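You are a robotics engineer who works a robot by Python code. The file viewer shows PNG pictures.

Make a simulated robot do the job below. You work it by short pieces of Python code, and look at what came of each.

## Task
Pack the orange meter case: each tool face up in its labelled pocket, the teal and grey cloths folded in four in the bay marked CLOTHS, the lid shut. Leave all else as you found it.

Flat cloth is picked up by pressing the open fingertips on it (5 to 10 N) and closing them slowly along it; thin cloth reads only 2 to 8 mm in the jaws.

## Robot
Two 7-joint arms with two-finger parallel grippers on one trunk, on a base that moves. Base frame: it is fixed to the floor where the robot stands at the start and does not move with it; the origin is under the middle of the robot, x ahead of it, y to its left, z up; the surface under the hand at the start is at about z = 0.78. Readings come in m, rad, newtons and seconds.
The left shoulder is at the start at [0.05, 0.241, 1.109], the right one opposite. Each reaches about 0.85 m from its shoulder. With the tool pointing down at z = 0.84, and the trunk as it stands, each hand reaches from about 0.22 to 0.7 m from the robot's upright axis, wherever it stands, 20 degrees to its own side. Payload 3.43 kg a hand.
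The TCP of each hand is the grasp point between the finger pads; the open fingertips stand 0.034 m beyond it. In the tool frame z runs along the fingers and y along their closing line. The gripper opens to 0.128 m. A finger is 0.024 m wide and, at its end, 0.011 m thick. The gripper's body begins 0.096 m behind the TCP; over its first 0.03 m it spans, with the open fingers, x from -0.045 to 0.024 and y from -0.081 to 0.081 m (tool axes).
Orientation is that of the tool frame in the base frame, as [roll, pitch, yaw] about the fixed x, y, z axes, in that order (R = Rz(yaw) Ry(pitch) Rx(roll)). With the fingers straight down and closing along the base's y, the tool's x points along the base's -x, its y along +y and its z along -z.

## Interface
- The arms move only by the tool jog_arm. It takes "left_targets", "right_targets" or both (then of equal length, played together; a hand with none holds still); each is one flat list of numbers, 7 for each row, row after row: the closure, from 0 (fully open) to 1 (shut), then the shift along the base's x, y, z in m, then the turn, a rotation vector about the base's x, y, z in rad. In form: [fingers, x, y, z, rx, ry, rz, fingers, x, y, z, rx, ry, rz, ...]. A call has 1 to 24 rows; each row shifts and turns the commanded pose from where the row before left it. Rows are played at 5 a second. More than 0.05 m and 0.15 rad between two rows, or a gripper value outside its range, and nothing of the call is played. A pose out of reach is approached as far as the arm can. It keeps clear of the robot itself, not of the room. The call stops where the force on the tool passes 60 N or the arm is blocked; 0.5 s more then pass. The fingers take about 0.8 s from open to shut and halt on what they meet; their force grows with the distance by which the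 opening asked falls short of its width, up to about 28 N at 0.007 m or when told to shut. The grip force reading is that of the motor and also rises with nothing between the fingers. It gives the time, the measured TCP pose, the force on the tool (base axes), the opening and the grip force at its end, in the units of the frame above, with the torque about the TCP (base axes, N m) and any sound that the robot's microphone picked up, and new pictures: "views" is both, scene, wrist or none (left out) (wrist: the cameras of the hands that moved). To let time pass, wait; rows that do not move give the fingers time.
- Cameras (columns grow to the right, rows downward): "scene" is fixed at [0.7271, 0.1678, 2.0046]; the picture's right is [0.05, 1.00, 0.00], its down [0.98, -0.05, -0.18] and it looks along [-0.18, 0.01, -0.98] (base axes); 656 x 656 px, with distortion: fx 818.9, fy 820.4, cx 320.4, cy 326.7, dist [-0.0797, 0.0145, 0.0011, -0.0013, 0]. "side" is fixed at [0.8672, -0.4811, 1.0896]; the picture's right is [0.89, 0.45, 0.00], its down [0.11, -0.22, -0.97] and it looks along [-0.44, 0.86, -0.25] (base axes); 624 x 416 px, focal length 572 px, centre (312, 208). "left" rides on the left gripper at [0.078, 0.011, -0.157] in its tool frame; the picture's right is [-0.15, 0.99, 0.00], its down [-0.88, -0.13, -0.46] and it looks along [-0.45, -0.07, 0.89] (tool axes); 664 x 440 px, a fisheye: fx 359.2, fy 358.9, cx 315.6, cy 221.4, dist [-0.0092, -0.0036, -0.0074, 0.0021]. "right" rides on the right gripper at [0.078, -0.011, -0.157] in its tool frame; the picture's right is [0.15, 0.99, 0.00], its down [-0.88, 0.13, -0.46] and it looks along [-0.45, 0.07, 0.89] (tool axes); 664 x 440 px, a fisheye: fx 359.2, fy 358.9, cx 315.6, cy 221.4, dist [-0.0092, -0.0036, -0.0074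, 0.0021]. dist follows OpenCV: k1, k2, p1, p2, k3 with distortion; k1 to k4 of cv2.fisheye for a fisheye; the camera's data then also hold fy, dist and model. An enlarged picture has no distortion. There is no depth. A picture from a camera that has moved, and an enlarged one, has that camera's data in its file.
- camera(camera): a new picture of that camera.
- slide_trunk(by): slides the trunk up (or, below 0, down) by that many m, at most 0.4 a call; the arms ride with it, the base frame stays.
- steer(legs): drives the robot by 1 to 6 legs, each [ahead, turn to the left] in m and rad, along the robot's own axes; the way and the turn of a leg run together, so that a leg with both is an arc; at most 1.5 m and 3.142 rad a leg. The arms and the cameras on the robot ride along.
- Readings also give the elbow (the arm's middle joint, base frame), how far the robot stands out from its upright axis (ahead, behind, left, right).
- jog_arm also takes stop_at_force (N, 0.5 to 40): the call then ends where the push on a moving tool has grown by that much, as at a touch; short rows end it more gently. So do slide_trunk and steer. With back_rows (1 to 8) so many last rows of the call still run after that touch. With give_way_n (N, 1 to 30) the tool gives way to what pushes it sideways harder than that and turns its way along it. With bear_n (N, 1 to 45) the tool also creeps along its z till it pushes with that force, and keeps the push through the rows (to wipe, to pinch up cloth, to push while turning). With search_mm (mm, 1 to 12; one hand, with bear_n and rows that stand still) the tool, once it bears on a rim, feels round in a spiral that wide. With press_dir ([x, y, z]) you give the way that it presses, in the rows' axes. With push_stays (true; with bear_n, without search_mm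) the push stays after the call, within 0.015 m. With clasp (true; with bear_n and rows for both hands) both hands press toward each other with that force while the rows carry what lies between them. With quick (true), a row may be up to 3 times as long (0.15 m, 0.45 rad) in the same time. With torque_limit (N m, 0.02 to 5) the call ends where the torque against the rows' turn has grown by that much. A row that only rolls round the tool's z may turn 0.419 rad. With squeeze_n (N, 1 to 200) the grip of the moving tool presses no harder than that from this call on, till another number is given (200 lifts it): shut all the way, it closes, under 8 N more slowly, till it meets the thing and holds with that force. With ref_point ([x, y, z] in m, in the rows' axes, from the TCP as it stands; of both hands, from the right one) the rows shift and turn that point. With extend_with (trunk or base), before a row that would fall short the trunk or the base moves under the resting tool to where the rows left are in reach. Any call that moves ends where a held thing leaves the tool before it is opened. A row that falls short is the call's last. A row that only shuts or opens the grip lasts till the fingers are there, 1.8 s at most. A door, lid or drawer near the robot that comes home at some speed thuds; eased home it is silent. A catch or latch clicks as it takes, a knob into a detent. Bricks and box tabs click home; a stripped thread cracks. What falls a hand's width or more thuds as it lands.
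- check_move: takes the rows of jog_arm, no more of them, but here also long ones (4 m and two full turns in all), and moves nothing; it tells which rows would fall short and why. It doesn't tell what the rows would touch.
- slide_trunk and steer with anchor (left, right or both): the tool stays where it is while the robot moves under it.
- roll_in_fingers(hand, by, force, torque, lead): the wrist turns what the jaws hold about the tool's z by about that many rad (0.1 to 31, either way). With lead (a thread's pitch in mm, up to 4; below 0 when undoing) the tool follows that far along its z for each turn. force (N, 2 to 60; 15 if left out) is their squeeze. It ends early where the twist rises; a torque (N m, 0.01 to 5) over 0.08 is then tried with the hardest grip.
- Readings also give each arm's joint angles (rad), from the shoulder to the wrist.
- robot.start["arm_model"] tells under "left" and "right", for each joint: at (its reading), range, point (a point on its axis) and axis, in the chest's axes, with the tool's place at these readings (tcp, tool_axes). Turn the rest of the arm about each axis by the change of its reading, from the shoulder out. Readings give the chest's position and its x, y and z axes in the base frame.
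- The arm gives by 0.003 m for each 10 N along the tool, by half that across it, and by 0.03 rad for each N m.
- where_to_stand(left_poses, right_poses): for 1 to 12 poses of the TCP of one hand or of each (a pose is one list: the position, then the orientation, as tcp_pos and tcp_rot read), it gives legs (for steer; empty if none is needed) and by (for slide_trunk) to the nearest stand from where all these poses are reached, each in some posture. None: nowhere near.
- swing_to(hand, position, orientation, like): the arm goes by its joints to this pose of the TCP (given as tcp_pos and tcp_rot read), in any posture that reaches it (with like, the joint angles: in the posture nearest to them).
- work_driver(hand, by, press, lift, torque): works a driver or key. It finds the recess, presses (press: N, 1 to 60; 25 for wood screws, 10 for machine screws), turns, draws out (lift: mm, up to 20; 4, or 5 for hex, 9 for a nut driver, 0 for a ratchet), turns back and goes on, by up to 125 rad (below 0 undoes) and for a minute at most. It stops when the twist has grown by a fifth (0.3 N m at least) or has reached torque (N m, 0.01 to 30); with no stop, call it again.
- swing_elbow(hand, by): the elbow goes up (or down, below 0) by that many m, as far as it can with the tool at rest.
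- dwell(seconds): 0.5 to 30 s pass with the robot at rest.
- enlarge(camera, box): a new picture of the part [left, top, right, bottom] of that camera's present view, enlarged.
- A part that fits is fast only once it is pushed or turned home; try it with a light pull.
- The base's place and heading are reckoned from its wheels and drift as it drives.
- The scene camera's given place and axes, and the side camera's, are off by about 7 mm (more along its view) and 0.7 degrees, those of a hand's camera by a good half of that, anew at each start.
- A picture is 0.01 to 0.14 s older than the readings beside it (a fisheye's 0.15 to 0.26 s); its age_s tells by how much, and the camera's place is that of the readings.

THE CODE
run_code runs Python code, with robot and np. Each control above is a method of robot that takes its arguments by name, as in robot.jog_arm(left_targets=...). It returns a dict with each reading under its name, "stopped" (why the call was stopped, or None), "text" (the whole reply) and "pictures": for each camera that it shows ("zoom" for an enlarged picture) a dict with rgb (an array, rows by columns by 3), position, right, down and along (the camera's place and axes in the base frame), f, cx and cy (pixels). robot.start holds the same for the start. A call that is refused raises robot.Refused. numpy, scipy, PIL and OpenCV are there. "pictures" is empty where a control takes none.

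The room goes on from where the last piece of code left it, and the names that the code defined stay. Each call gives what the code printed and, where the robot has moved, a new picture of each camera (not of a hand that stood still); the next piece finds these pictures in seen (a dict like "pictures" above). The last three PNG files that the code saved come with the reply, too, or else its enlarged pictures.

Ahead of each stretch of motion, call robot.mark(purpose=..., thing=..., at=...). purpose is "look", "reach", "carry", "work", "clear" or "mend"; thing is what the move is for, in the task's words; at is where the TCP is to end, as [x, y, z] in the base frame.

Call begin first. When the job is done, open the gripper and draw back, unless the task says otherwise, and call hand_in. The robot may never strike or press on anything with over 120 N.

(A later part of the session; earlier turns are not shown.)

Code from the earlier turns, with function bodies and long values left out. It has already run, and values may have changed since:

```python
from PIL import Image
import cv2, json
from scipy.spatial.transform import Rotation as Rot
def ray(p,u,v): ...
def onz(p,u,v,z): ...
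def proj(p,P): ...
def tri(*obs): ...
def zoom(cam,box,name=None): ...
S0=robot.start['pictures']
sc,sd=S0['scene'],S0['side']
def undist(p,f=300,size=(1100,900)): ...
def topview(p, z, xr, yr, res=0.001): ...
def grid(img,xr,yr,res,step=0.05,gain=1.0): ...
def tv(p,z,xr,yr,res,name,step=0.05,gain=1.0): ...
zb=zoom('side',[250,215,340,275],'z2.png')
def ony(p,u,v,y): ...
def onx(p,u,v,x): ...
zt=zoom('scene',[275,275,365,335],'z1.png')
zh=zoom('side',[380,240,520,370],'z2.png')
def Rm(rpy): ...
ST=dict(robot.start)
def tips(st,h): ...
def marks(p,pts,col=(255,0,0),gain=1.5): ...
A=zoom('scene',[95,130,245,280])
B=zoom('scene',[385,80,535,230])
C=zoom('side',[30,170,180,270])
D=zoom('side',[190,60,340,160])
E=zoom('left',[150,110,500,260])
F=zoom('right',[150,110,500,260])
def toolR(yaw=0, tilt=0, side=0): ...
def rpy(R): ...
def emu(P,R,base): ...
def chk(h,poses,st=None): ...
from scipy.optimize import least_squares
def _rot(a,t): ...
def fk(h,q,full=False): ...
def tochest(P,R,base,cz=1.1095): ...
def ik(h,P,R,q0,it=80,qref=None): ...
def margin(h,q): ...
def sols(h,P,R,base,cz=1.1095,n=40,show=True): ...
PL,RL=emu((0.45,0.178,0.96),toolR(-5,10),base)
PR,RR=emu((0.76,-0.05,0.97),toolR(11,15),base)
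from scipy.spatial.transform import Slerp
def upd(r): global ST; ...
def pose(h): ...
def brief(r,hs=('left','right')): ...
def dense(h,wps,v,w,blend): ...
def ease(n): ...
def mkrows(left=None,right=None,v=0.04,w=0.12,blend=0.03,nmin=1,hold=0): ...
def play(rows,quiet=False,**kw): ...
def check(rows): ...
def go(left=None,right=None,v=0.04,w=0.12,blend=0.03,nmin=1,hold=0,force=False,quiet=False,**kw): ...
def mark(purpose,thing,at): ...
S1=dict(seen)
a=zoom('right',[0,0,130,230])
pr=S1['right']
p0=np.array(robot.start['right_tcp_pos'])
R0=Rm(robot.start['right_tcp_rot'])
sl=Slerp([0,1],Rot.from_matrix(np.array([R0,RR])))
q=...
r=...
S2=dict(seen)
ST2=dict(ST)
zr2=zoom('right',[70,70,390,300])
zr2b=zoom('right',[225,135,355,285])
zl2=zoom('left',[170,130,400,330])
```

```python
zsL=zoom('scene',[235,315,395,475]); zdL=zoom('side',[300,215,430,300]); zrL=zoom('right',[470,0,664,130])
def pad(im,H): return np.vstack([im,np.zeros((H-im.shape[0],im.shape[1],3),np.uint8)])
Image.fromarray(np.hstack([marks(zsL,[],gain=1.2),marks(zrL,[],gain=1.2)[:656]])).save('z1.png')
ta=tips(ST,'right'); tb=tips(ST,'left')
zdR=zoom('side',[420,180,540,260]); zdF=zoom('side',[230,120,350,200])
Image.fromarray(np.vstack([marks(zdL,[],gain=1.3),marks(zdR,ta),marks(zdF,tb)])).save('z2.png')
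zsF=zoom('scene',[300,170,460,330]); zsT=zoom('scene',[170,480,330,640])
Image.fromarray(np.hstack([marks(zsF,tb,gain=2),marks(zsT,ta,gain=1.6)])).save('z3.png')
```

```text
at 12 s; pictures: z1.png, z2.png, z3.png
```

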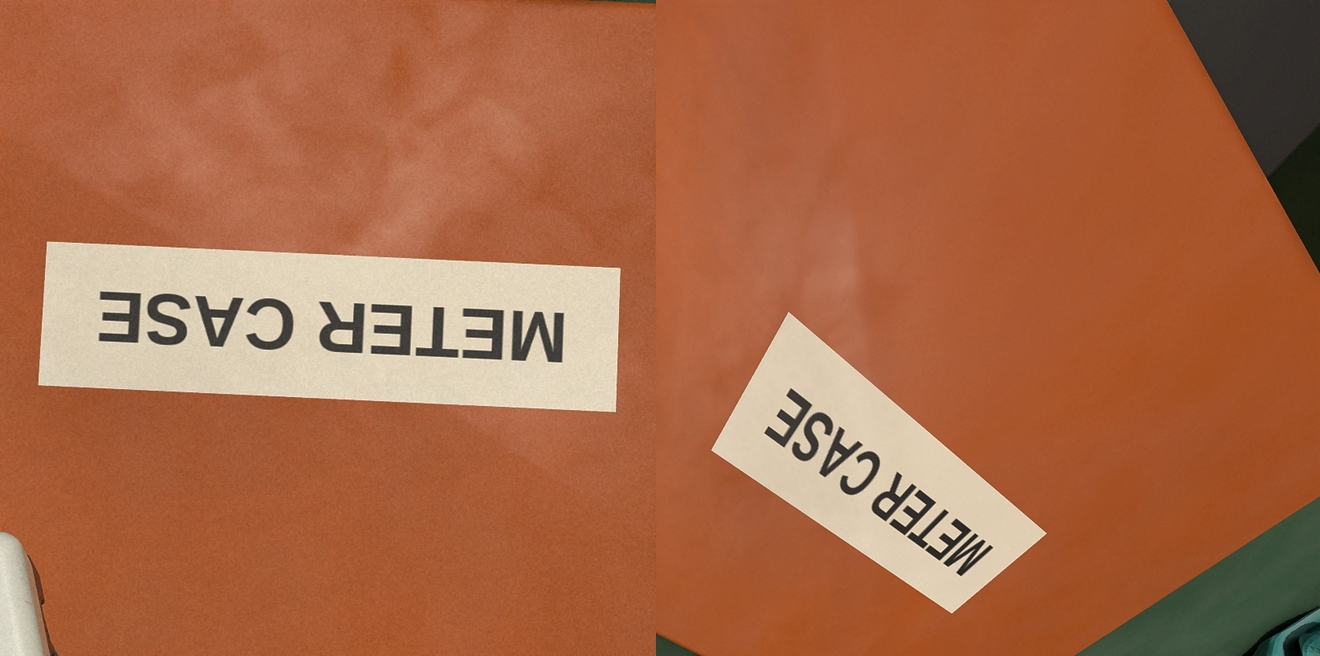

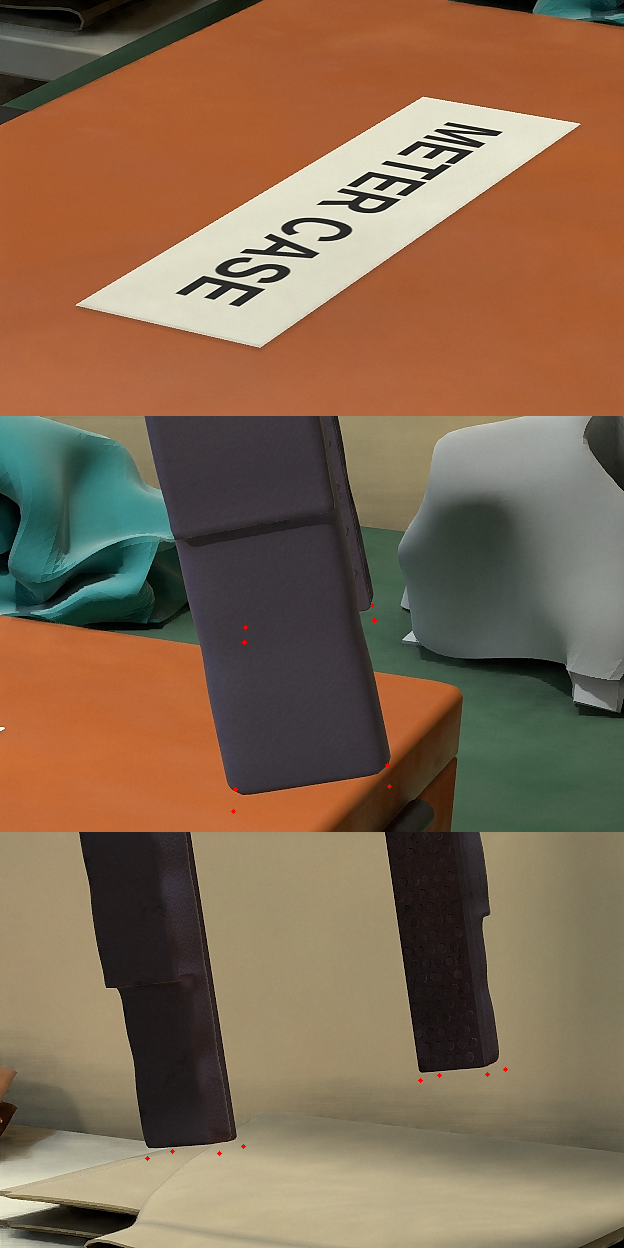

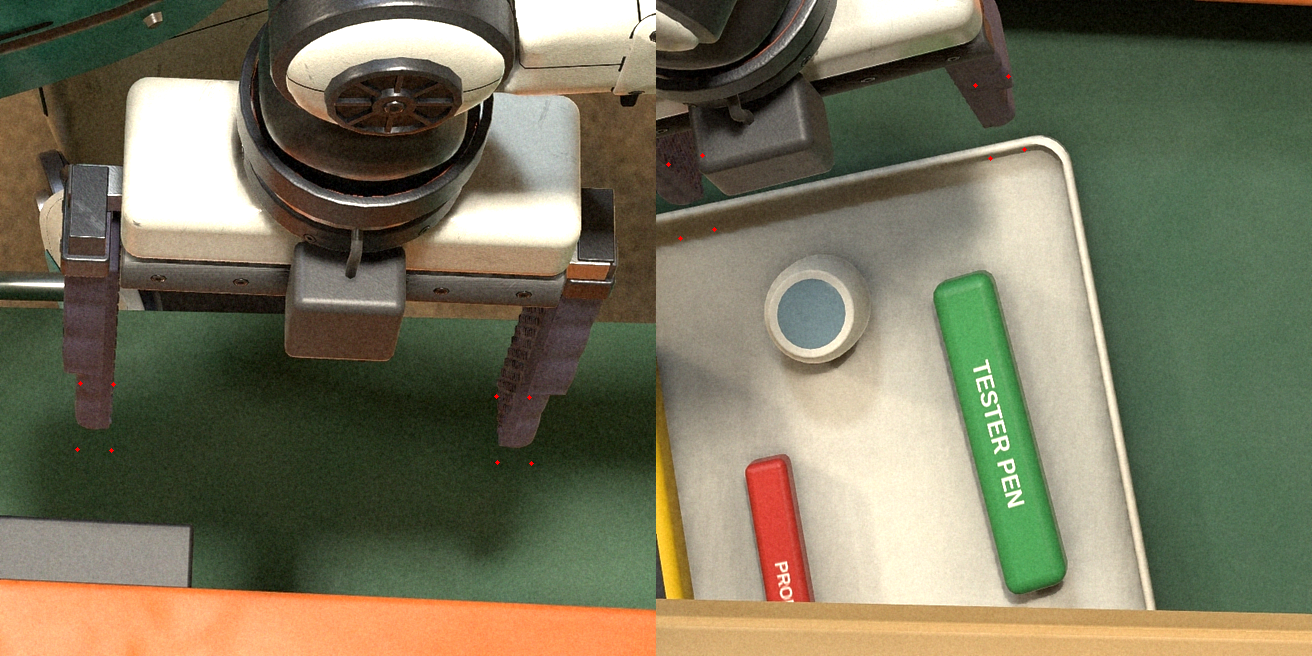

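```python
ST0=dict(robot.start)
ST1=dict(ST0); ST1.update({'right_tcp_pos':[0.5261,-0.2122,0.9698],'right_tcp_rot':rpy(RR),'left_tcp_pos':list(PL),'left_tcp_rot':rpy(RL)})
CAMS=['scene','side','left','right']
CAL={c:np.zeros(6) for c in CAMS}; FP=np.array([0.012,0.0,0.034]); STAND={0:np.zeros(3),1:np.zeros(3)}; CUR=1
def standT(s,P=None,D=None,SD=None):
    e=(SD or STAND)[s]; Rz=_rot(np.array([0,0,1.]),e[2]); c=np.array([0.2,0.1,0])
    if P is not None: return Rz@(np.array(P)-c)+c+np.array([e[0],e[1],0])
    return Rz@D
def corr(p,cam,st=None,stand=None,cal=None,SD=None):
    c=(cal or CAL)[cam]; q=dict(p); stand=CUR if stand is None else stand
    Rt=Rm((st or ST)[cam+'_tcp_rot']) if cam in('left','right') else np.eye(3)
    Rd=Rot.from_rotvec(Rt@c[3:]).as_matrix()
    q['position']=p['position']+Rt@c[:3]
    for k in('right','down','along'): q[k]=Rd@p[k]
    if cam in('left','right'):
        q['position']=standT(stand,P=q['position'],SD=SD)
        for k in('right','down','along'): q[k]=standT(stand,D=q[k],SD=SD)
    return q
TIE=[];CTL=[]
def tie(name,p,cam,st,stand,uv,s=1.0): TIE.append((name,p,cam,dict(st),stand,np.array(uv,float),s))
def ctl(h,st,stand,sx,sy,p,cam,uv,s=2.0): CTL.append((h,dict(st),stand,sx,sy,p,cam,np.array(uv,float),s))
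for n,uv in zip(['L1','L2','L3','L4'],[(47,241),(620,268),(616,412),(38,385)]): tie(n,zsL,'scene',ST2,1,uv)
for n,uv in zip(['L1','L2','L3','L4'],[(133,312),(391,533),(296,613),(55,450)]): tie(n,zrL,'right',ST2,1,uv,1.5)
for n,uv in zip(['L1','L2','L3','L4'],[(76,305),(422,97),(581,124),(261,348)]): tie(n,zdL,'side',ST2,1,uv,1.5)
for n,uv in zip(['L2','L3','L4'],[(568,431),(575,521),(86,577)]): tie(n,zl2,'left',ST2,1,uv,1.5)
for n,uv in zip(['L1','L2','L3','L4'],[(578,205),(658,228),(649,253),(557,237)]): tie(n,S1['right'],'right',ST1,0,uv,1.2)
for n,u1,u2,u3 in [('T1',(131,258),(98,243),(88,197)),('T2',(528,276),(322,142),(344,162))]:
    tie(n,zt,'scene',ST2,1,u1,4); tie(n,zb,'side',ST2,1,u2,5); tie(n,zl2,'left',ST2,1,u3,4)
tie('jar',zsT,'scene',ST2,1,(155,313)); tie('jar',zr2b,'right',ST2,1,(251,97),2); tie('jar',sd,'side',ST2,1,(544,388),0.7)
for h,p,l in [('right',A,[(-1,-1,(181,444)),(-1,1,(576,430))]),('left',B,[(-1,-1,(72,451)),(-1,1,(493,436))])]:
    for sx,sy,uv in l: ctl(h,ST0,0,sx,sy,p,'scene',uv,3)
for h,p,l in [('left',zsF,[(-1,-1,(110,428)),(-1,1,(499,446))]),('right',zsT,[(-1,1,(328,127)),(-1,-1,(47,199))])]:
    for sx,sy,uv in l: ctl(h,ST2,1,sx,sy,p,'scene',uv,3)
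for h,p,l in [('right',C,[(-1,-1,(209,351)),(1,1,(496,216)),(-1,1,(553,225))]),('left',D,[(-1,-1,(247,289)),(1,1,(365,254)),(-1,1,(411,257))])]:
    for sx,sy,uv in l: ctl(h,ST0,0,sx,sy,p,'side',uv,3)
for sx,sy,uv in [(-1,-1,(237,306)),(1,1,(420,240)),(-1,1,(484,235))]: ctl('left',ST2,1,sx,sy,zdF,'side',uv,3)
ctl('right',ST2,1,-1,-1,zdR,'side',(391,344),8)
for h,p,l in [('left',E,[(1,-1,(128,352)),(-1,-1,(146,412)),(1,1,(523,295)),(-1,1,(522,361))]),('right',F,[(1,-1,(114,284)),(-1,-1,(115,352)),(1,1,(510,340)),(-1,1,(492,402))])]:
    for sx,sy,uv in l: ctl(h,ST0,0,sx,sy,p,h,uv,2)
PTS={}; SAMEZ=[['L1','L2','L3','L4'],['T1','T2']]
def BA(show=True):
    global CAL,FP,STAND
    names=sorted({t[0] for t in TIE}); free=[s for s in STAND if s!=CUR]
    for n in names:
        if n not in PTS: PTS[n]=tri(*[(corr(t[1],t[2],t[3],t[4]),*t[5]) for t in TIE if t[0]==n])[0]
    def unpack(x):
        cal={c:x[6*i:6*i+6] for i,c in enumerate(CAMS)}; fp=x[24:27]; SD={CUR:np.zeros(3)}
        for i,s in enumerate(free): SD[s]=x[27+3*i:30+3*i]
        o=27+3*len(free); return cal,fp,SD,{n:x[o+3*i:o+3*i+3] for i,n in enumerate(names)}
    def res(x,det=False):
        cal,fp,SD,P=unpack(x); r=[]; lab=[]; cache={}
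        def cc(p,cam,st,s):
            k=(id(p),s)
            if k not in cache: cache[k]=corr(p,cam,st,s,cal,SD)
            return cache[k]
        for n,p,cam,st,s,uv,sg in TIE:
            r+=list((proj(cc(p,cam,st,s),P[n])-uv)/sg); lab.append((n,cam))
        for h,st,s,sx,sy,p,cam,uv,sg in CTL:
            X=np.array(st[h+'_tcp_pos'])+Rm(st[h+'_tcp_rot'])@np.array([sx*fp[0],sy*(st[h+'_width']/2+fp[1]),fp[2]])
            r+=list((proj(cc(p,cam,st,s),standT(s,P=X,SD=SD))-uv)/sg); lab.append((h,cam))
        if det: return [(l,np.round(r[2*i:2*i+2],1)) for i,l in enumerate(lab)]
        for c in CAMS:
            k=1 if c in('scene','side') else 0.55
            r+=list(cal[c][:3]/(0.008*k))+list(cal[c][3:]/(0.012*k))
        r+=list((fp-[0.012,0,0.034])/0.001)
        for s in free: r+=list(SD[s]/[0.006,0.006,0.015])
        for g in SAMEZ: r+=[(P[a][2]-P[g[0]][2])/0.0003 for a in g[1:]]
        return np.array(r)
    x0=np.concatenate([CAL[c] for c in CAMS]+[FP]+[STAND[s] for s in free]+[PTS[n] for n in names])
    o=least_squares(res,x0,x_scale=0.001,loss='soft_l1',f_scale=2)
    cal,fp,SD,P=unpack(o.x); CAL={c:v.copy() for c,v in cal.items()}; FP=fp.copy(); STAND={s:v.copy() for s,v in SD.items()}; PTS.update({n:v.copy() for n,v in P.items()})
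    if show:
        print('cost',o.cost,'n',len(o.fun)); print(CAL,FP,STAND); print({n:PTS[n].round(4).tolist() for n in names})
        print([(l,e.tolist()) for l,e in res(o.x,True) if np.abs(e).max()>1.5])
BA()
```

```text
cost 20.21172727024782 n 142
{'scene': array([ 0.002 , -0.002 ,  0.0026,  0.0039, -0.0053,  0.0103]), 'side': array([-0.0032, -0.0005, -0.0017,  0.0008, -0.0031, -0.0043]), 'left': array([-0.0007, -0.0039,  0.0055,  0.001 ,  0.0024,  0.0047]), 'right': array([-0.0041, -0.0003,  0.0039,  0.0007, -0.0015,  0.0064])} [0.0116 0.001  0.0338] {1: array([0., 0., 0.]), 0: array([ 0.0029, -0.0002, -0.0039])}
{'L1': [0.5909, 0.0705, 0.8458], 'L2': [0.6079, 0.2696, 0.8458], 'L3': [0.6577, 0.2655, 0.8458], 'L4': [0.6407, 0.0661, 0.8458], 'T1': [0.4783, 0.1408, 0.8406], 'T2': [0.4851, 0.2198, 0.8406], 'jar': [0.8456, 0.0048, 0.8121]}
[(('L3', 'right'), [-7.4, 0.4])]
at 12 s; pictures: none, as the robot has not moved
```

```python
TIE=[t for t in TIE if not(t[0]=='L3' and t[1] is zrL)]; BA(False)
CC=np.mean([PTS[k] for k in('L1','L2','L3','L4')],0); ey=PTS['L2']-PTS['L1']+PTS['L3']-PTS['L4']; ey[2]=0; ey/=np.linalg.norm(ey); ex=np.array([ey[1],-ey[0],0]); ez=np.array([0,0,1.])
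CYAW=np.degrees(np.arctan2(ex[1],ex[0])); CC[2]=0
def cw(a,b,z): return CC+a*ex+b*ey+z*ez
def wc(P): P=np.array(P)-CC; return np.array([P@ex,P@ey,P[2]])
print(CC,CYAW,wc(PTS['T1']),wc(PTS['T2']))
scc=corr(sc,'scene'); zhc=corr(zh,'side')
h1=wc(onz(scc,207,481,0.826)); h2=wc(onz(scc,234,482,0.826)); print(h1,h2)
o,d=ray(zhc,218,335); s=(h1[1]-wc(o)[1])/(d@ey); print('hinge end',wc(o+d*s))
for uv in [(175,307),(163,472),(461,486),(464,320)]: print(wc(onz(scc,*uv,0.843)))
HX,HZ=0.124,0.826
def lidpt(th,a,z,b=0):
    t=np.radians(th); da,dz=a-HX,z-HZ
    return cw(HX+da*np.cos(t)+dz*np.sin(t),b,HZ-da*np.sin(t)+dz*np.cos(t))
PIV=(-0.1355,0.8365); PB=0.0
def tabpose(th,tilt):
    R=toolR(CYAW,tilt); return lidpt(th,*PIV,PB)-0.0245*R[:,2],R
P,R=tabpose(0,10); print(P)
pre=P-0.035*R[:,2]-0.004*ex
mark('reach','lid of the meter case',P)
r=go(left=[(pre-0.02*R[:,2],R,0.12),(pre,R,0.12)],v=0.03)
```

```text
[0.6243 0.1679 0.    ] -4.878015929204675 [-0.1432 -0.0394  0.8406] [-0.1431  0.0399  0.8406]
[ 0.1279 -0.1486  0.826 ] [ 0.1274 -0.1101  0.826 ]
hinge end [ 0.1222 -0.1486  0.8244]
[-0.1178 -0.2098  0.843 ]
[ 0.1182 -0.209   0.843 ]
[0.1185 0.21   0.843 ]
[-0.1182  0.21    0.843 ]
[0.4851 0.1798 0.8606]
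t 13.6 stopped: None
  left [0.4749 0.1809 0.8948] z [ 0.17 -0.01 -0.98] F [-0.7, 0.0, 0.0] w 0.112 g 0.1 elbow [0.471, 0.481, 1.152] q [ 1.71  0.26 -1.61  2.28 -1.64  1.5  -1.46]
   ["left joints allow a turn about the tool's z of: [1.396, -4.538]"]
at 14 s; pictures: scene, left, side
```

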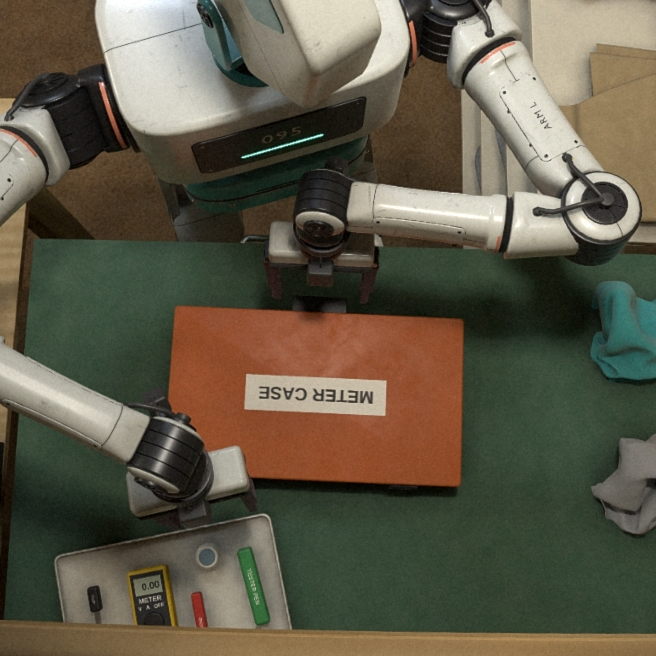

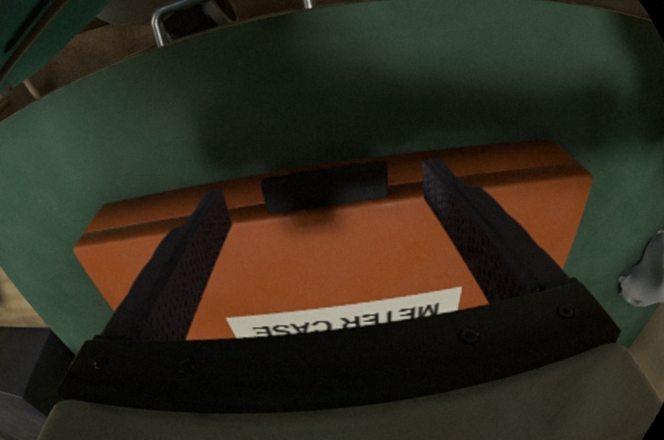

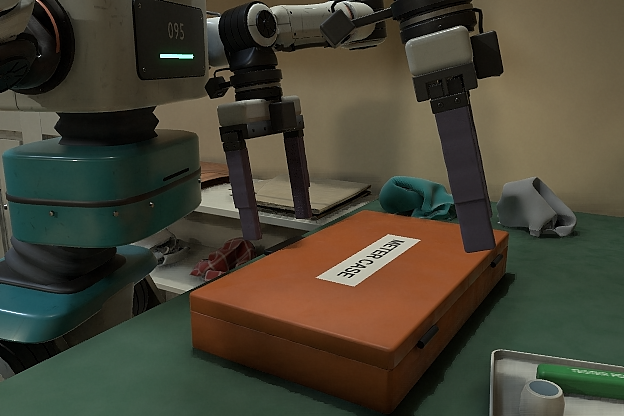

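```python
zl3=zoom('left',[200,130,480,330]); zc3=corr(zl3,'left')
pts=[cw(a,b,0.8406) for a in(-0.1435,-0.12) for b in(-0.04,0.04)]+[PTS['L1'],PTS['L2']]
Image.fromarray(marks(zc3,pts,gain=3)).save('z1.png'); ST3=dict(ST)
```

```text
at 14 s; pictures: z1.png
```

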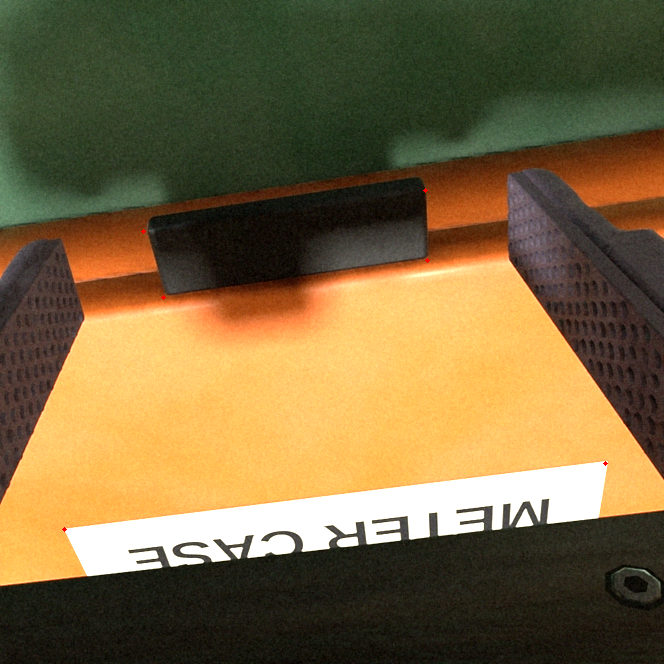

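```python
tie('L1',zl3,'left',ST3,1,(66,529),2); tie('L2',zl3,'left',ST3,1,(606,463),2)
PIV=(-0.1365,0.8365); HX,HZ=0.124,0.825
P,R=tabpose(0,10)
r=go(left=[(P,R,0.2)],v=0.015)
r=play({'left':np.array([[1,0,0,0,0,0,0]],float)},squeeze_n=16)
TH=0
def lidtilt(th): return float(np.interp(th,[0,45,105],[10,22,14]))
def lidwps(a,b,step=5):
    n=max(1,int(np.ceil(abs(b-a)/step))); return [(*tabpose(t,lidtilt(t)),1.0) for t in np.linspace(a,b,n+1)[1:]]
if 0.07<ST['left_width']<0.085:
    mark('work','lid of the meter case',tabpose(40,lidtilt(40))[0])
    r=go(left=lidwps(0,10),v=0.012,blend=0.0); TH=10
```

```text
t 14.5 stopped: None
  left [0.4843 0.1799 0.8607] z [ 0.17 -0.02 -0.98] F [-1.1, 0.5, 1.4] w 0.102 g 0.0 elbow [0.473, 0.481, 1.13] q [ 1.65  0.26 -1.69  2.25 -1.75  1.46 -1.47]
   ["left joints allow a turn about the tool's z of: [1.571, -4.538]"]
t 17.1 stopped: None
  left [0.4843 0.1803 0.8607] z [ 0.17 -0.02 -0.98] F [-0.7, 1.2, 1.0] w 0.0798 g 13.7 elbow [0.473, 0.481, 1.131] q [ 1.65  0.26 -1.69  2.25 -1.75  1.46 -1.47]
   ["left joints allow a turn about the tool's z of: [1.571, -4.538]"]
t 18.6 stopped: None
  left [0.4895 0.1797 0.9058] z [ 0.21 -0.02 -0.98] F [0.2, 2.1, -3.6] w 0.08 g 14.3 elbow [0.469, 0.482, 1.157] q [ 1.73  0.26 -1.58  2.26 -1.64  1.51 -1.48]
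   ["left joints allow a turn about the tool's z of: [1.396, -4.538]"]
at 19 s; pictures: scene, left, side
```

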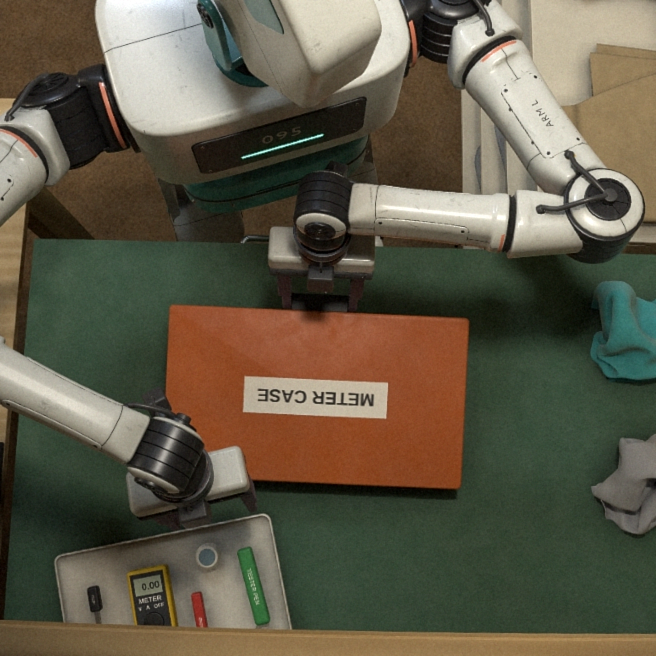

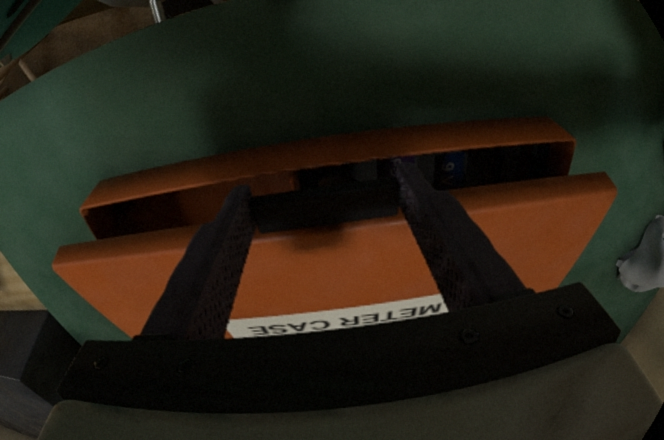

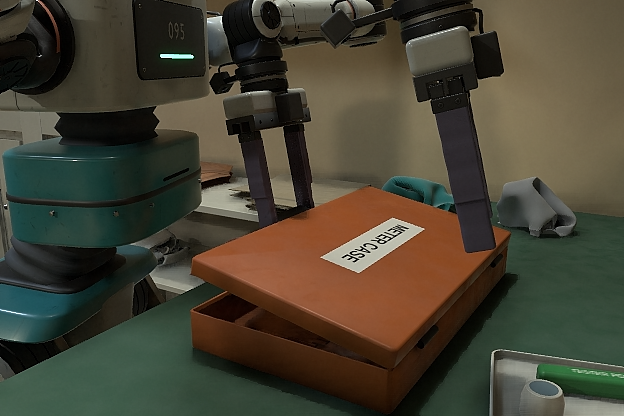

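```python
r=go(left=lidwps(10,45),v=0.025,blend=0.0); TH=45
zl4=zoom('left',[60,60,600,340]); Image.fromarray(marks(zl4,[],gain=2.5)).save('z1.png')
```

```text
t 20.5 stopped: None
  left [0.5638 0.1732 1.0395] z [ 0.37 -0.03 -0.93] F [0.8, 2.3, -3.9] w 0.08 g 14.4 elbow [0.451, 0.478, 1.223] q [ 1.94  0.26 -1.38  2.01 -1.51  1.62 -1.7 ]
   ["left joints allow a turn about the tool's z of: [1.222, -4.712]"]
at 21 s; pictures: scene, left, side, z1.png
```

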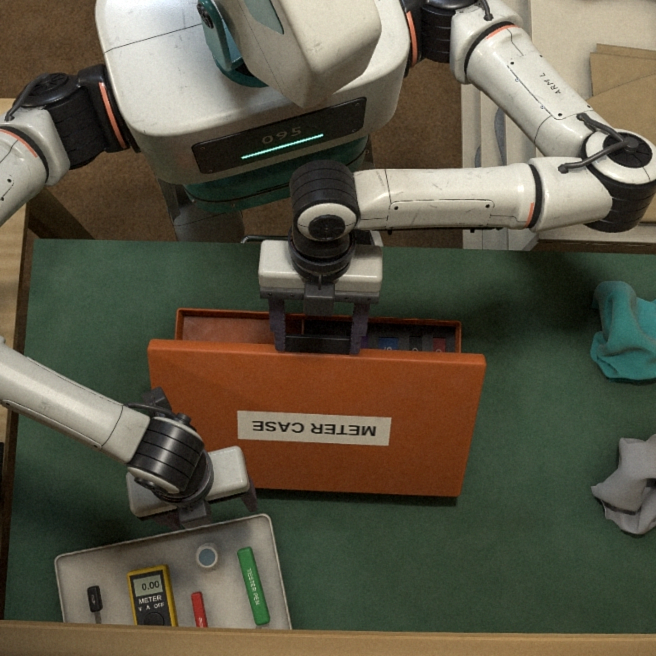

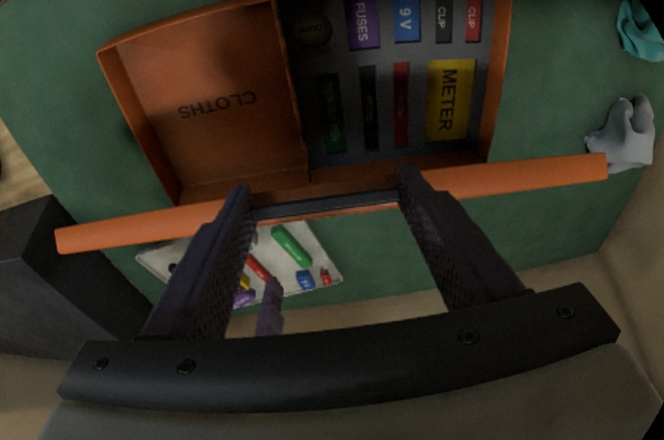

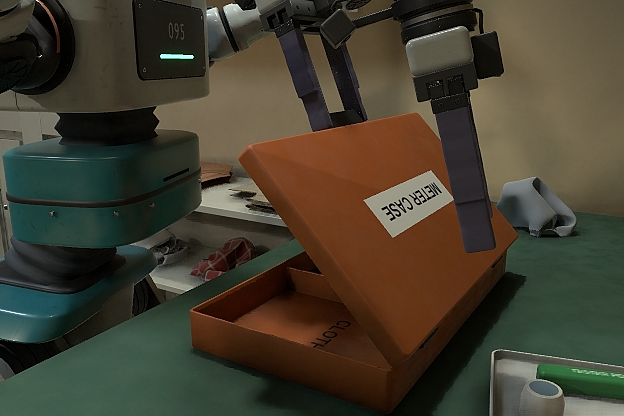

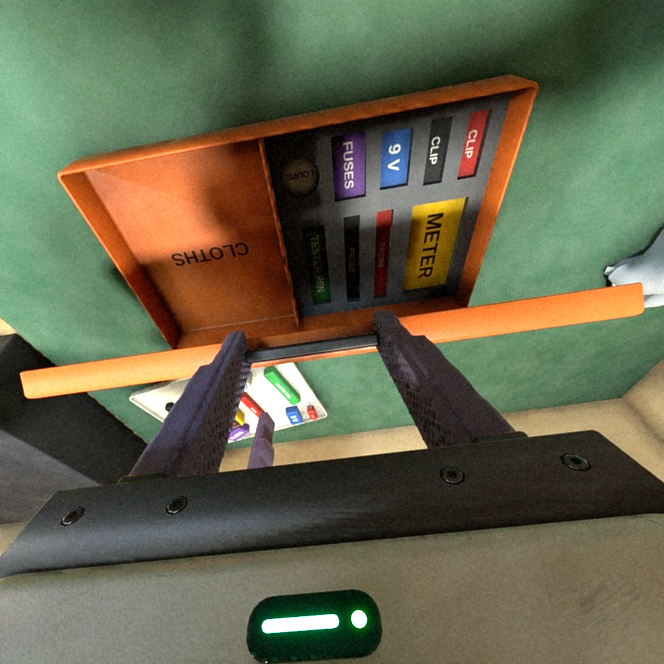

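```python
S4=dict(seen); ST4=dict(ST)
zl5=zoom('left',[270,0,520,200]); Image.fromarray(marks(zl5,[],gain=3)).save('z1.png')
def caseview(p,z,ar,br,res,name=None,step=0.02,gain=1.5):
    q=dict(p); Rc=np.array([ex,ey,ez])
    q['position']=wc(p['position'])
    for k in('right','down','along'): q[k]=Rc@p[k]
    im=grid(topview(q,z,ar,br,res),ar,br,res,step,gain)
    if name: Image.fromarray(im).save(name)
    return im
caseview(corr(zl5,'left'),0.795,(-0.13,0.13),(-0.05,0.22),0.0003,'z2.png',gain=3)
zd5=zoom('side',[180,250,400,400]); Image.fromarray(marks(zd5,[],gain=2)).save('z3.png')
```

```text
at 21 s; pictures: z1.png, z2.png, z3.png
```

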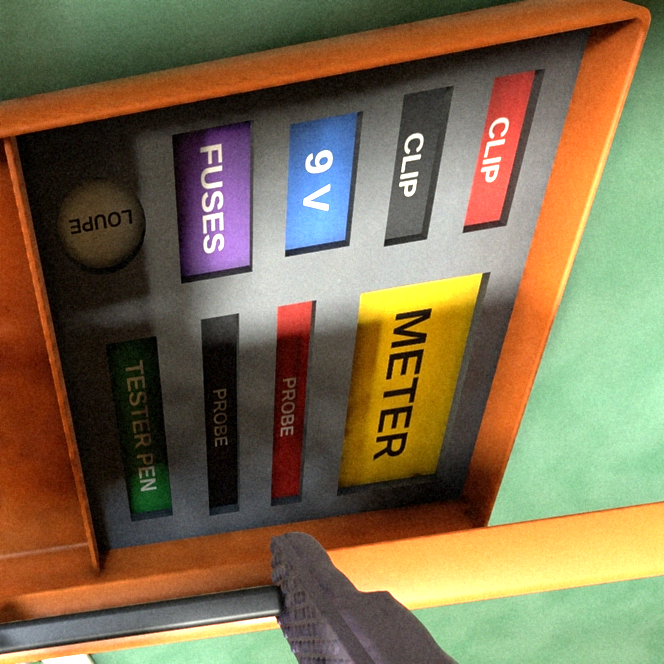

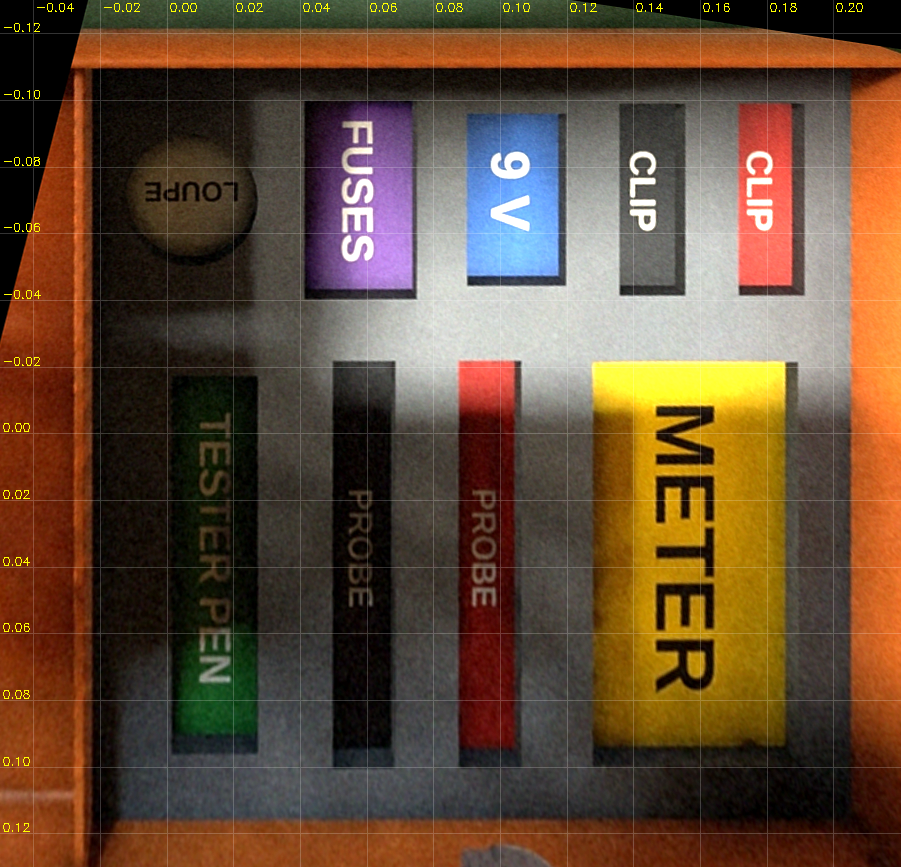

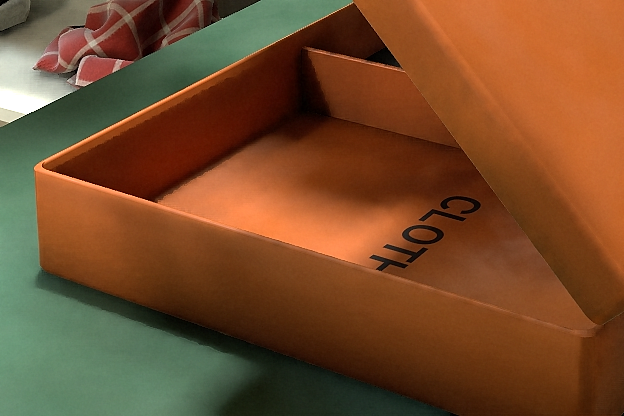

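```python
def gray(im): return im.astype(np.float32).mean(2)
def sweep(p1,p2,c,half,zs,res=0.00025):
    out=[]
    for z in zs:
        xr=(c[0]-half[0],c[0]+half[0]); yr=(c[1]-half[1],c[1]+half[1])
        a=gray(topview(p1,z,xr,yr,res)); b=gray(topview(p2,z,(xr[0]-0.003,xr[1]+0.003),(yr[0]-0.003,yr[1]+0.003),res))
        m=cv2.matchTemplate(b,a,cv2.TM_CCOEFF_NORMED); _,mx,_,loc=cv2.minMaxLoc(m)
        out.append((round(z,4),round(mx,2),round((loc[1]*res-0.003)*1000,1),round((loc[0]*res-0.003)*1000,1)))
    return out
zsTr=zoom('scene',[70,500,290,640]); cS=corr(zsTr,'scene'); cR=corr(zr2,'right',ST2); cRb=corr(zr2b,'right',ST2)
zs_=np.arange(0.792,0.818,0.004)
print('pen',sweep(corr(zsT,'scene'),cRb,(0.88,0.069),(0.028,0.007),zs_))
print('probe',sweep(corr(zsT,'scene'),cRb,(0.925,-0.004),(0.008,0.005),zs_))
print('meter',sweep(cS,cR,(0.875,-0.078),(0.018,0.02),zs_))
print('clip',sweep(cS,cR,(0.893,-0.155),(0.009,0.005),zs_))
tv(cR,0.80,(0.78,1.08),(-0.23,0.15),0.00035,'z1.png',0.02,1.3)
zl6=zoom('left',[200,205,360,320]); Image.fromarray(marks(zl6,[],gain=1.5)).save('z2.png')
# elbow rule
o=np.array([0,0,0]); bs=ST['robot x, y, heading']
def sim(h,q,poses,k=0.0,qref=None):
    for P,R in poses:
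        p,r=tochest(P,R,bs,ST['chest position'][2]); q,e=ik(h,p,r,q)
    return q
def seg(P0,R0,P1,R1,n=15):
    sl=Slerp([0,1],Rot.from_matrix(np.array([R0,R1]))); return [(P0+(P1-P0)*s,sl(s).as_matrix()) for s in np.linspace(0,1,n)]
q=sim('left',np.array(ST2['left_joint angles']),seg(np.array(ST2['left_tcp_pos']),Rm(ST2['left_tcp_rot']),np.array(ST3['left_tcp_pos']),Rm(ST3['left_tcp_rot'])));print(q,ST3['left_joint angles'])
q=sim('left',np.array(ST3['left_joint angles']),[w[:2] for w in lidwps(0,45,2)]);print(q,ST4['left_joint angles'])
```

```text
pen [(np.float64(0.792), 0.49, 2.5, 2.5), (np.float64(0.796), 0.49, 0.0, 1.3), (np.float64(0.8), 0.91, 2.8, 1.3), (np.float64(0.804), 0.92, 0.3, -0.3), (np.float64(0.808), 0.91, -2.3, -1.5), (np.float64(0.812), 0.47, 0.3, -1.5), (np.float64(0.816), 0.46, -3.0, -3.0)]
probe [(np.float64(0.792), 0.83, -2.8, -0.7), (np.float64(0.796), 0.92, 3.0, 0.3), (np.float64(0.8), 0.91, 0.0, -0.3), (np.float64(0.804), 0.91, -3.0, -0.7), (np.float64(0.808), 0.66, -2.0, -0.5), (np.float64(0.812), 0.41, -0.3, -0.5), (np.float64(0.816), 0.5, 0.5, -0.3)]
meter [(np.float64(0.792), 0.33, -2.8, -2.8), (np.float64(0.796), 0.26, -3.0, -2.5), (np.float64(0.8), 0.31, 3.0, -1.0), (np.float64(0.804), 0.64, 3.0, -0.7), (np.float64(0.808), 0.97, 2.5, -0.5), (np.float64(0.812), 0.98, 0.0, -0.3), (np.float64(0.816), 0.97, -2.5, 0.0)]
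clip [(np.float64(0.792), 0.96, 1.5, 2.3), (np.float64(0.796), 0.94, -1.5, 3.0), (np.float64(0.8), 0.47, -3.0, 3.0), (np.float64(0.804), 0.76, -2.3, 0.7), (np.float64(0.808), 0.44, -1.5, 2.5), (np.float64(0.812), 0.31, 3.0, -3.0), (np.float64(0.816), 0.29, -3.0, -2.8)]
[ 1.719   0.2435 -1.6089  2.2642 -1.6357  1.4989 -1.4617] [1.714, 0.258, -1.606, 2.281, -1.637, 1.504, -1.457]
[ 1.9394  0.2481 -1.3813  1.9981 -1.5099  1.6176 -1.7072] [1.943, 0.262, -1.382, 2.014, -1.506, 1.616, -1.703]
at 21 s; pictures: z1.png, z2.png
```

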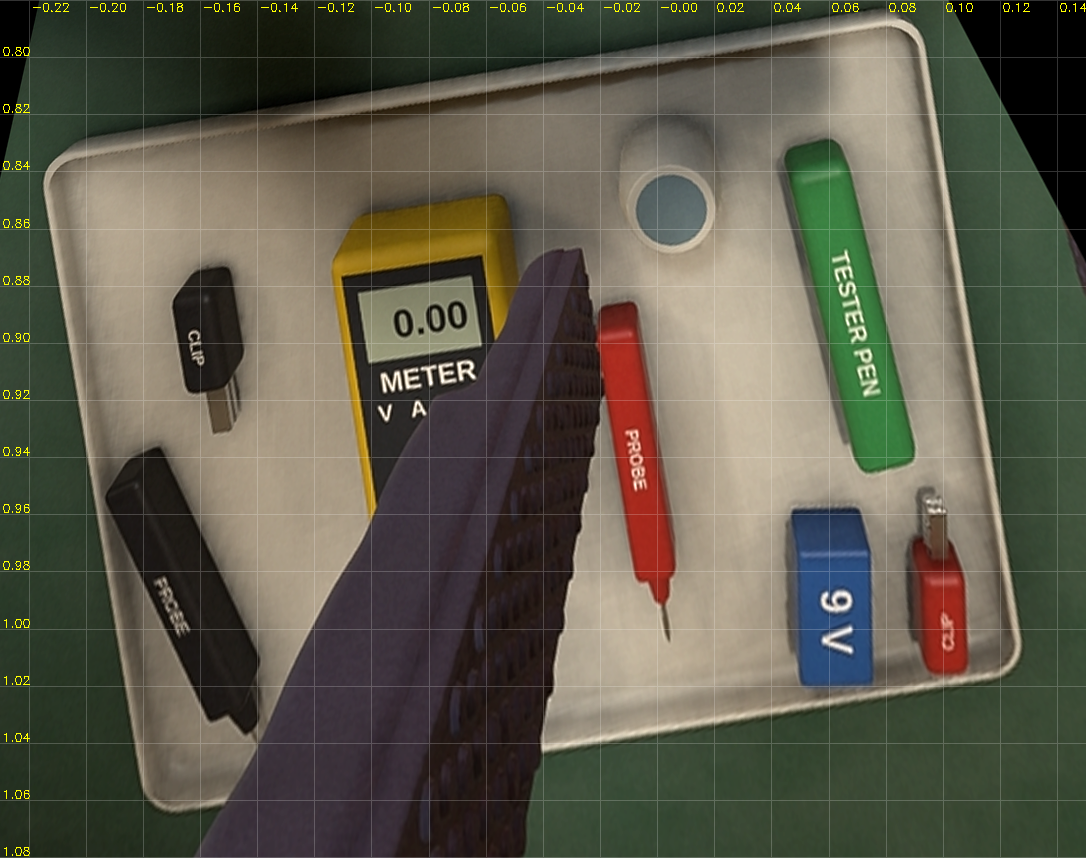

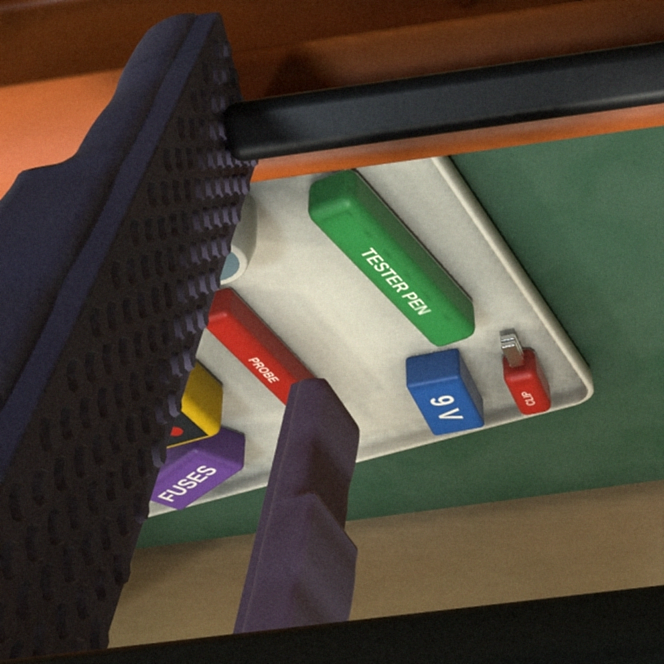

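```python
def lidtilt(th): return float(np.interp(th,[0,45,85,105],[10,22,10,14]))
def toworld(p,st=None):
    st=st or ST; b=st['robot x, y, heading']; return np.array(p)@_rot(ez,b[2]).T+np.array(st['chest position'])
def spheres(h,q,w=0.04,st=None):
    st=st or ST; P,R,pts,_=fk(h,q,True); out=[]
    for s in np.linspace(0.2,1,6): out.append((*(pts[1]+(pts[3]-pts[1])*s),0.052,0))
    out.append((*pts[3],0.068,1))
    for s in np.linspace(0.1,1,10): out.append((*(pts[3]+(pts[5]-pts[3])*s),0.045 if s<0.5 else 0.04,2))
    out.append((*pts[5],0.055,3))
    for z in(-0.2,-0.17): out.append((*(P+R@[0,0,z]),0.042,3))
    for z in(-0.115,-0.14):
        for y in(-0.045,-0.02,0.02,0.045): out.append((*(P+R@[0,y,z]),0.027,4))
        for y in(-1,1): out.append((*(P+R@[0,y*(w/2+0.005),-0.11]),0.016,4))
        out.append((*(P+R@[-0.028,0,z]),0.024,4))
    out.append((*(P+R@[0.078,0,-0.162]),0.028,5)); out.append((*(P+R@[0.055,0,-0.185]),0.015,5))
    for z in np.linspace(-0.09,0.022,7):
        for y in(-1,1): out.append((*(P+R@[0,y*(w/2+0.006),z]),0.012,6))
    o=np.array(out); o[:,:3]=toworld(o[:,:3],st); return o
PARTS=['upper','elbow','fore','wrist','body','cam','finger']
def sdbox(X,lo,hi):
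    d=np.maximum(np.array(lo)-X,X-np.array(hi)); return np.linalg.norm(np.maximum(d,0),axis=1)+np.minimum(d.max(1),0)
def obst(S,th,other=None,lid=True):
    X=S[:,:3]; Cc=np.stack([(X-CC)@ex,(X-CC)@ey,X[:,2]],1); t=np.radians(th); da,dz=Cc[:,0]-HX,Cc[:,2]-HZ
    L=np.stack([HX+da*np.cos(t)-dz*np.sin(t),Cc[:,1],HZ+da*np.sin(t)+dz*np.cos(t)],1)
    D={}
    if lid: D['lid']=np.minimum(sdbox(L,(-0.121,-0.211,0.825),(0.121,0.211,0.847)),sdbox(L,(-0.145,-0.04,0.832),(-0.12,0.04,0.842)))
    rr=np.hypot(X[:,1]+0.465,X[:,2]-1.015)
    D['fan']=np.minimum(np.linalg.norm(np.maximum(np.stack([rr-0.14,np.abs(X[:,0]-0.44)-0.06],1),0),axis=1),np.linalg.norm(np.maximum(np.stack([rr-0.07,np.abs(X[:,0]-0.55)-0.08],1),0),axis=1))
    D['box']=sdbox(X,(0.63,-1.5,0),(1.2,-0.30,1.03))
    D['shelf']=np.maximum((0.727+0.172*(2.0046-X[:,2])+0.05*X[:,1])-X[:,0],1.19-X[:,2])
    D['wall']=np.minimum(1.10-X[:,0],0.835-X[:,1])
    D['lshelf']=sdbox(X,(-0.4,0.58,1.28),(0.44,0.9,1.7))
    if other is not None: D['arm']=(np.linalg.norm(X[:,None]-other[None,:,:3],axis=2)-other[None,:,3]).min(1)
    return {k:((v-S[:,3]).min(),PARTS[int(S[(v-S[:,3]).argmin(),4])]) for k,v in D.items()}
def lidangle(P,R):
    c=wc(P+0.0245*R[:,2]); return np.degrees(np.arctan2(c[2]-HZ,HX-c[0])-np.arctan2(PIV[1]-HZ,HX-PIV[0]))
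LIDHELD=True
def simulate(rows,st=None,show=True,th0=None):
    st=dict(st or ST); cur={h:[np.array(st[h+'_tcp_pos']),Rm(st[h+'_tcp_rot']),np.array(st[h+'_joint angles']),st[h+'_width']] for h in('left','right')}
    n=len(next(iter(rows.values()))); worst={}; bs=st['robot x, y, heading']; cz=st['chest position'][2]; mm={h:9 for h in rows}; err=0; els=[]
    for i in range(n):
        for h,a in rows.items():
            c=cur[h]
            for k in range(2):
                c[0]=c[0]+a[i,1:4]/2; c[1]=Rot.from_rotvec(a[i,4:]/2).as_matrix()@c[1]
                c[2],e=ik(h,*tochest(c[0],c[1],bs,cz),c[2],it=25); err=max(err,e)
            mm[h]=min(mm[h],margin(h,c[2]).min())
            c[3]=0.128*(1-a[i,0]) if a[i,0]<0.95 else c[3]
        th=lidangle(*cur['left'][:2]) if LIDHELD else (TH if th0 is None else th0)
        SL=spheres('left',cur['left'][2],cur['left'][3],st); SR=spheres('right',cur['right'][2],cur['right'][3],st); els.append(SR[6,:3])
        for h,S,O,l in(('R',SR,SL,True),('L',SL,None,not LIDHELD)):
            for k,(d,part) in obst(S,th,O,l).items():
                if d<worst.get(h+k,(9,))[0]: worst[h+k]=(round(float(d),3),part,i,round(float(th)))
    for h,c in cur.items():
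        st[h+'_tcp_pos']=c[0].tolist(); st[h+'_tcp_rot']=rpy(c[1]); st[h+'_joint angles']=c[2].tolist(); st[h+'_width']=c[3]
    if show: print('rows',n,'ikerr',round(err,4),'margin',{h:round(m,2) for h,m in mm.items()},{k:v for k,v in worst.items() if v[0]<0.06},'elbowR',els[-1].round(3),'elbowL',SL[6,:3].round(3))
    return st,worst
class pretend:
    def __init__(s,st): s.st=st
    def __enter__(s):
        global ST; s.old=ST; ST=s.st
    def __exit__(s,*a):
        global ST; ST=s.old
def cl(w): return float(np.clip(1-w/0.128,0,1))
def grasp_pose(c,yaw,tilt,ztip,ztop):
    # c: xy of the point to hold; ztip: height of the lowest fingertip corner
    R=toolR(yaw,tilt); t=np.radians(tilt); f=np.array([np.cos(np.radians(yaw)),np.sin(np.radians(yaw)),0])
    xs,zs=np.meshgrid(np.linspace(-0.012,0.012,25),np.linspace(-0.04,0,81))
    al=-xs*np.cos(t)+zs*np.sin(t); hz=-xs*np.sin(t)-zs*np.cos(t)+0.012*abs(np.sin(t))+ztip
    off=al[hz<ztop-0.001].mean()
    tip=np.array([c[0],c[1],ztip+0.012*abs(np.sin(t))])-off*f
    return tip-0.034*R[:,2],R
POCK=dict(loupe=(-0.0702,0.0076),fuses=(-0.0702,0.0583),bat=(-0.0702,0.105),bclip=(-0.0702,0.1458),rclip=(-0.0702,0.1815),pen=(0.0395,0.0144),bprobe=(0.0395,0.059),rprobe=(0.0395,0.097),meter=(0.0395,0.1585))
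Pg,Rg=grasp_pose((0.886,0.0666),13.1,12,0.793,0.8045); print(Pg)
up=np.array([0,0,1.])
st1,_=simulate(mkrows(right=[(Pg+0.045*up,Rg,cl(0.05)),(Pg,Rg)]))
Pp,Rp=grasp_pose(cw(*POCK['pen'],0),CYAW,12,0.796,0.8075)
with pretend(st1):
    rows=mkrows(right=[(Pg+0.06*up,Rg),((0.84,-0.06,0.92),Rg),((0.76,-0.14,0.92),None),((0.66,-0.14,0.92),Rp),((0.62,0.0,0.90),Rp),(Pp+0.06*up,Rp)],left=lidwps(45,85))
    st2,_=simulate(rows)
```

```text
[0.8812 0.0655 0.8288]
rows 7 ikerr 0.0002 margin {'right': np.float64(0.28)} {'Rshelf': (0.016, 'wrist', 3, 45), 'Llshelf': (0.049, 'elbow', 6, 45)} elbowR [ 0.623 -0.134  1.162] elbowL [0.45  0.479 1.223]
rows 21 ikerr 0.0002 margin {'left': np.float64(0.2), 'right': np.float64(0.05)} {'Rlid': (-0.001, 'body', 13, 72), 'Rfan': (-0.02, 'elbow', 10, 66), 'Rshelf': (0.005, 'wrist', 3, 52), 'Rarm': (0.043, 'wrist', 17, 81), 'Llshelf': (0.053, 'elbow', 0, 46)} elbowR [ 0.592 -0.091  1.25 ] elbowL [0.477 0.337 1.235]
at 21 s; pictures: none, as the robot has not moved
```

```python
def swivel(h,q):
    pts=fk(h,q,True)[2]; s,e,w=pts[1],pts[3],pts[5]; n=(w-s)/np.linalg.norm(w-s); v=(e-s)-((e-s)@n)*n
    u=ez-(ez@n)*n; u/=np.linalg.norm(u); o=np.cross(n,u)*(1 if h=='right' else -1)
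    return np.degrees(np.arctan2(v@u,v@o))
def trace(rows,h='right',st=None):
    st=st or ST; P,R,q=np.array(st[h+'_tcp_pos']),Rm(st[h+'_tcp_rot']),np.array(st[h+'_joint angles'])
    for i,a in enumerate(rows[h]):
        for k in range(2):
            P=P+a[1:4]/2; R=Rot.from_rotvec(a[4:]/2).as_matrix()@R; q,e=ik(h,*tochest(P,R,st['robot x, y, heading'],st['chest position'][2]),q,it=25)
        if i%2==0 or i==len(rows[h])-1: print(i,P.round(2),q.round(2),round(swivel(h,q)),toworld(fk(h,q,True)[2][3],st).round(2))
print(swivel('right',ST['right_joint angles']))
trace(mkrows(right=[(Pg+0.045*up,Rg,cl(0.05)),(Pg,Rg)]))
trace(rows,st=st1)
```

```text
33.17218577767157
0 [0.78 0.03 0.96] [ 2.25  0.61 -2.29  1.67 -1.24  1.11 -2.23] 33 [ 0.56 -0.22  1.26]
2 [0.83 0.05 0.92] [ 2.07  0.5  -2.27  1.41 -1.21  1.08 -2.36] 35 [ 0.59 -0.19  1.23]
4 [0.88 0.06 0.87] [ 1.88  0.38 -2.24  1.1  -1.17  1.07 -2.53] 35 [ 0.62 -0.14  1.18]
6 [0.88 0.07 0.83] [ 1.79  0.35 -2.25  1.04 -1.18  1.01 -2.54] 36 [ 0.62 -0.13  1.16]
0 [0.88 0.07 0.85] [ 1.83  0.36 -2.24  1.05 -1.17  1.04 -2.54] 35 [ 0.62 -0.14  1.17]
2 [0.87 0.04 0.9 ] [ 1.95  0.46 -2.24  1.17 -1.17  1.1  -2.54] 34 [ 0.61 -0.17  1.2 ]
4 [ 0.85 -0.03  0.91] [ 2.08  0.67 -2.29  1.39 -1.22  1.11 -2.56] 31 [ 0.58 -0.24  1.22]
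6 [ 0.81 -0.09  0.92] [ 2.22  0.89 -2.37  1.63 -1.3   1.13 -2.54] 26 [ 0.54 -0.3   1.22]
8 [ 0.75 -0.14  0.92] [ 2.4   1.13 -2.46  1.89 -1.43  1.21 -2.46] 18 [ 0.49 -0.36  1.2 ]
10 [ 0.68 -0.14  0.92] [ 2.55  1.27 -2.52  2.17 -1.54  1.34 -2.06] 12 [ 0.46 -0.38  1.18]
12 [ 0.64 -0.08  0.91] [ 2.48  1.1  -2.47  2.3  -1.53  1.25 -1.74] 20 [ 0.49 -0.35  1.22]
14 [ 0.63 -0.01  0.9 ] [ 2.35  0.8  -2.35  2.3  -1.5   1.14 -1.47] 30 [ 0.54 -0.28  1.26]
16 [0.63 0.06 0.9 ] [ 2.23  0.54 -2.23  2.14 -1.44  1.1  -1.37] 35 [ 0.57 -0.2   1.27]
18 [0.65 0.14 0.89] [ 2.14  0.32 -2.15  1.91 -1.37  1.11 -1.37] 37 [ 0.59 -0.13  1.26]
20 [0.66 0.18 0.89] [ 2.08  0.2  -2.12  1.75 -1.33  1.13 -1.4 ] 37 [ 0.59 -0.09  1.25]
at 21 s; pictures: none, as the robot has not moved
```

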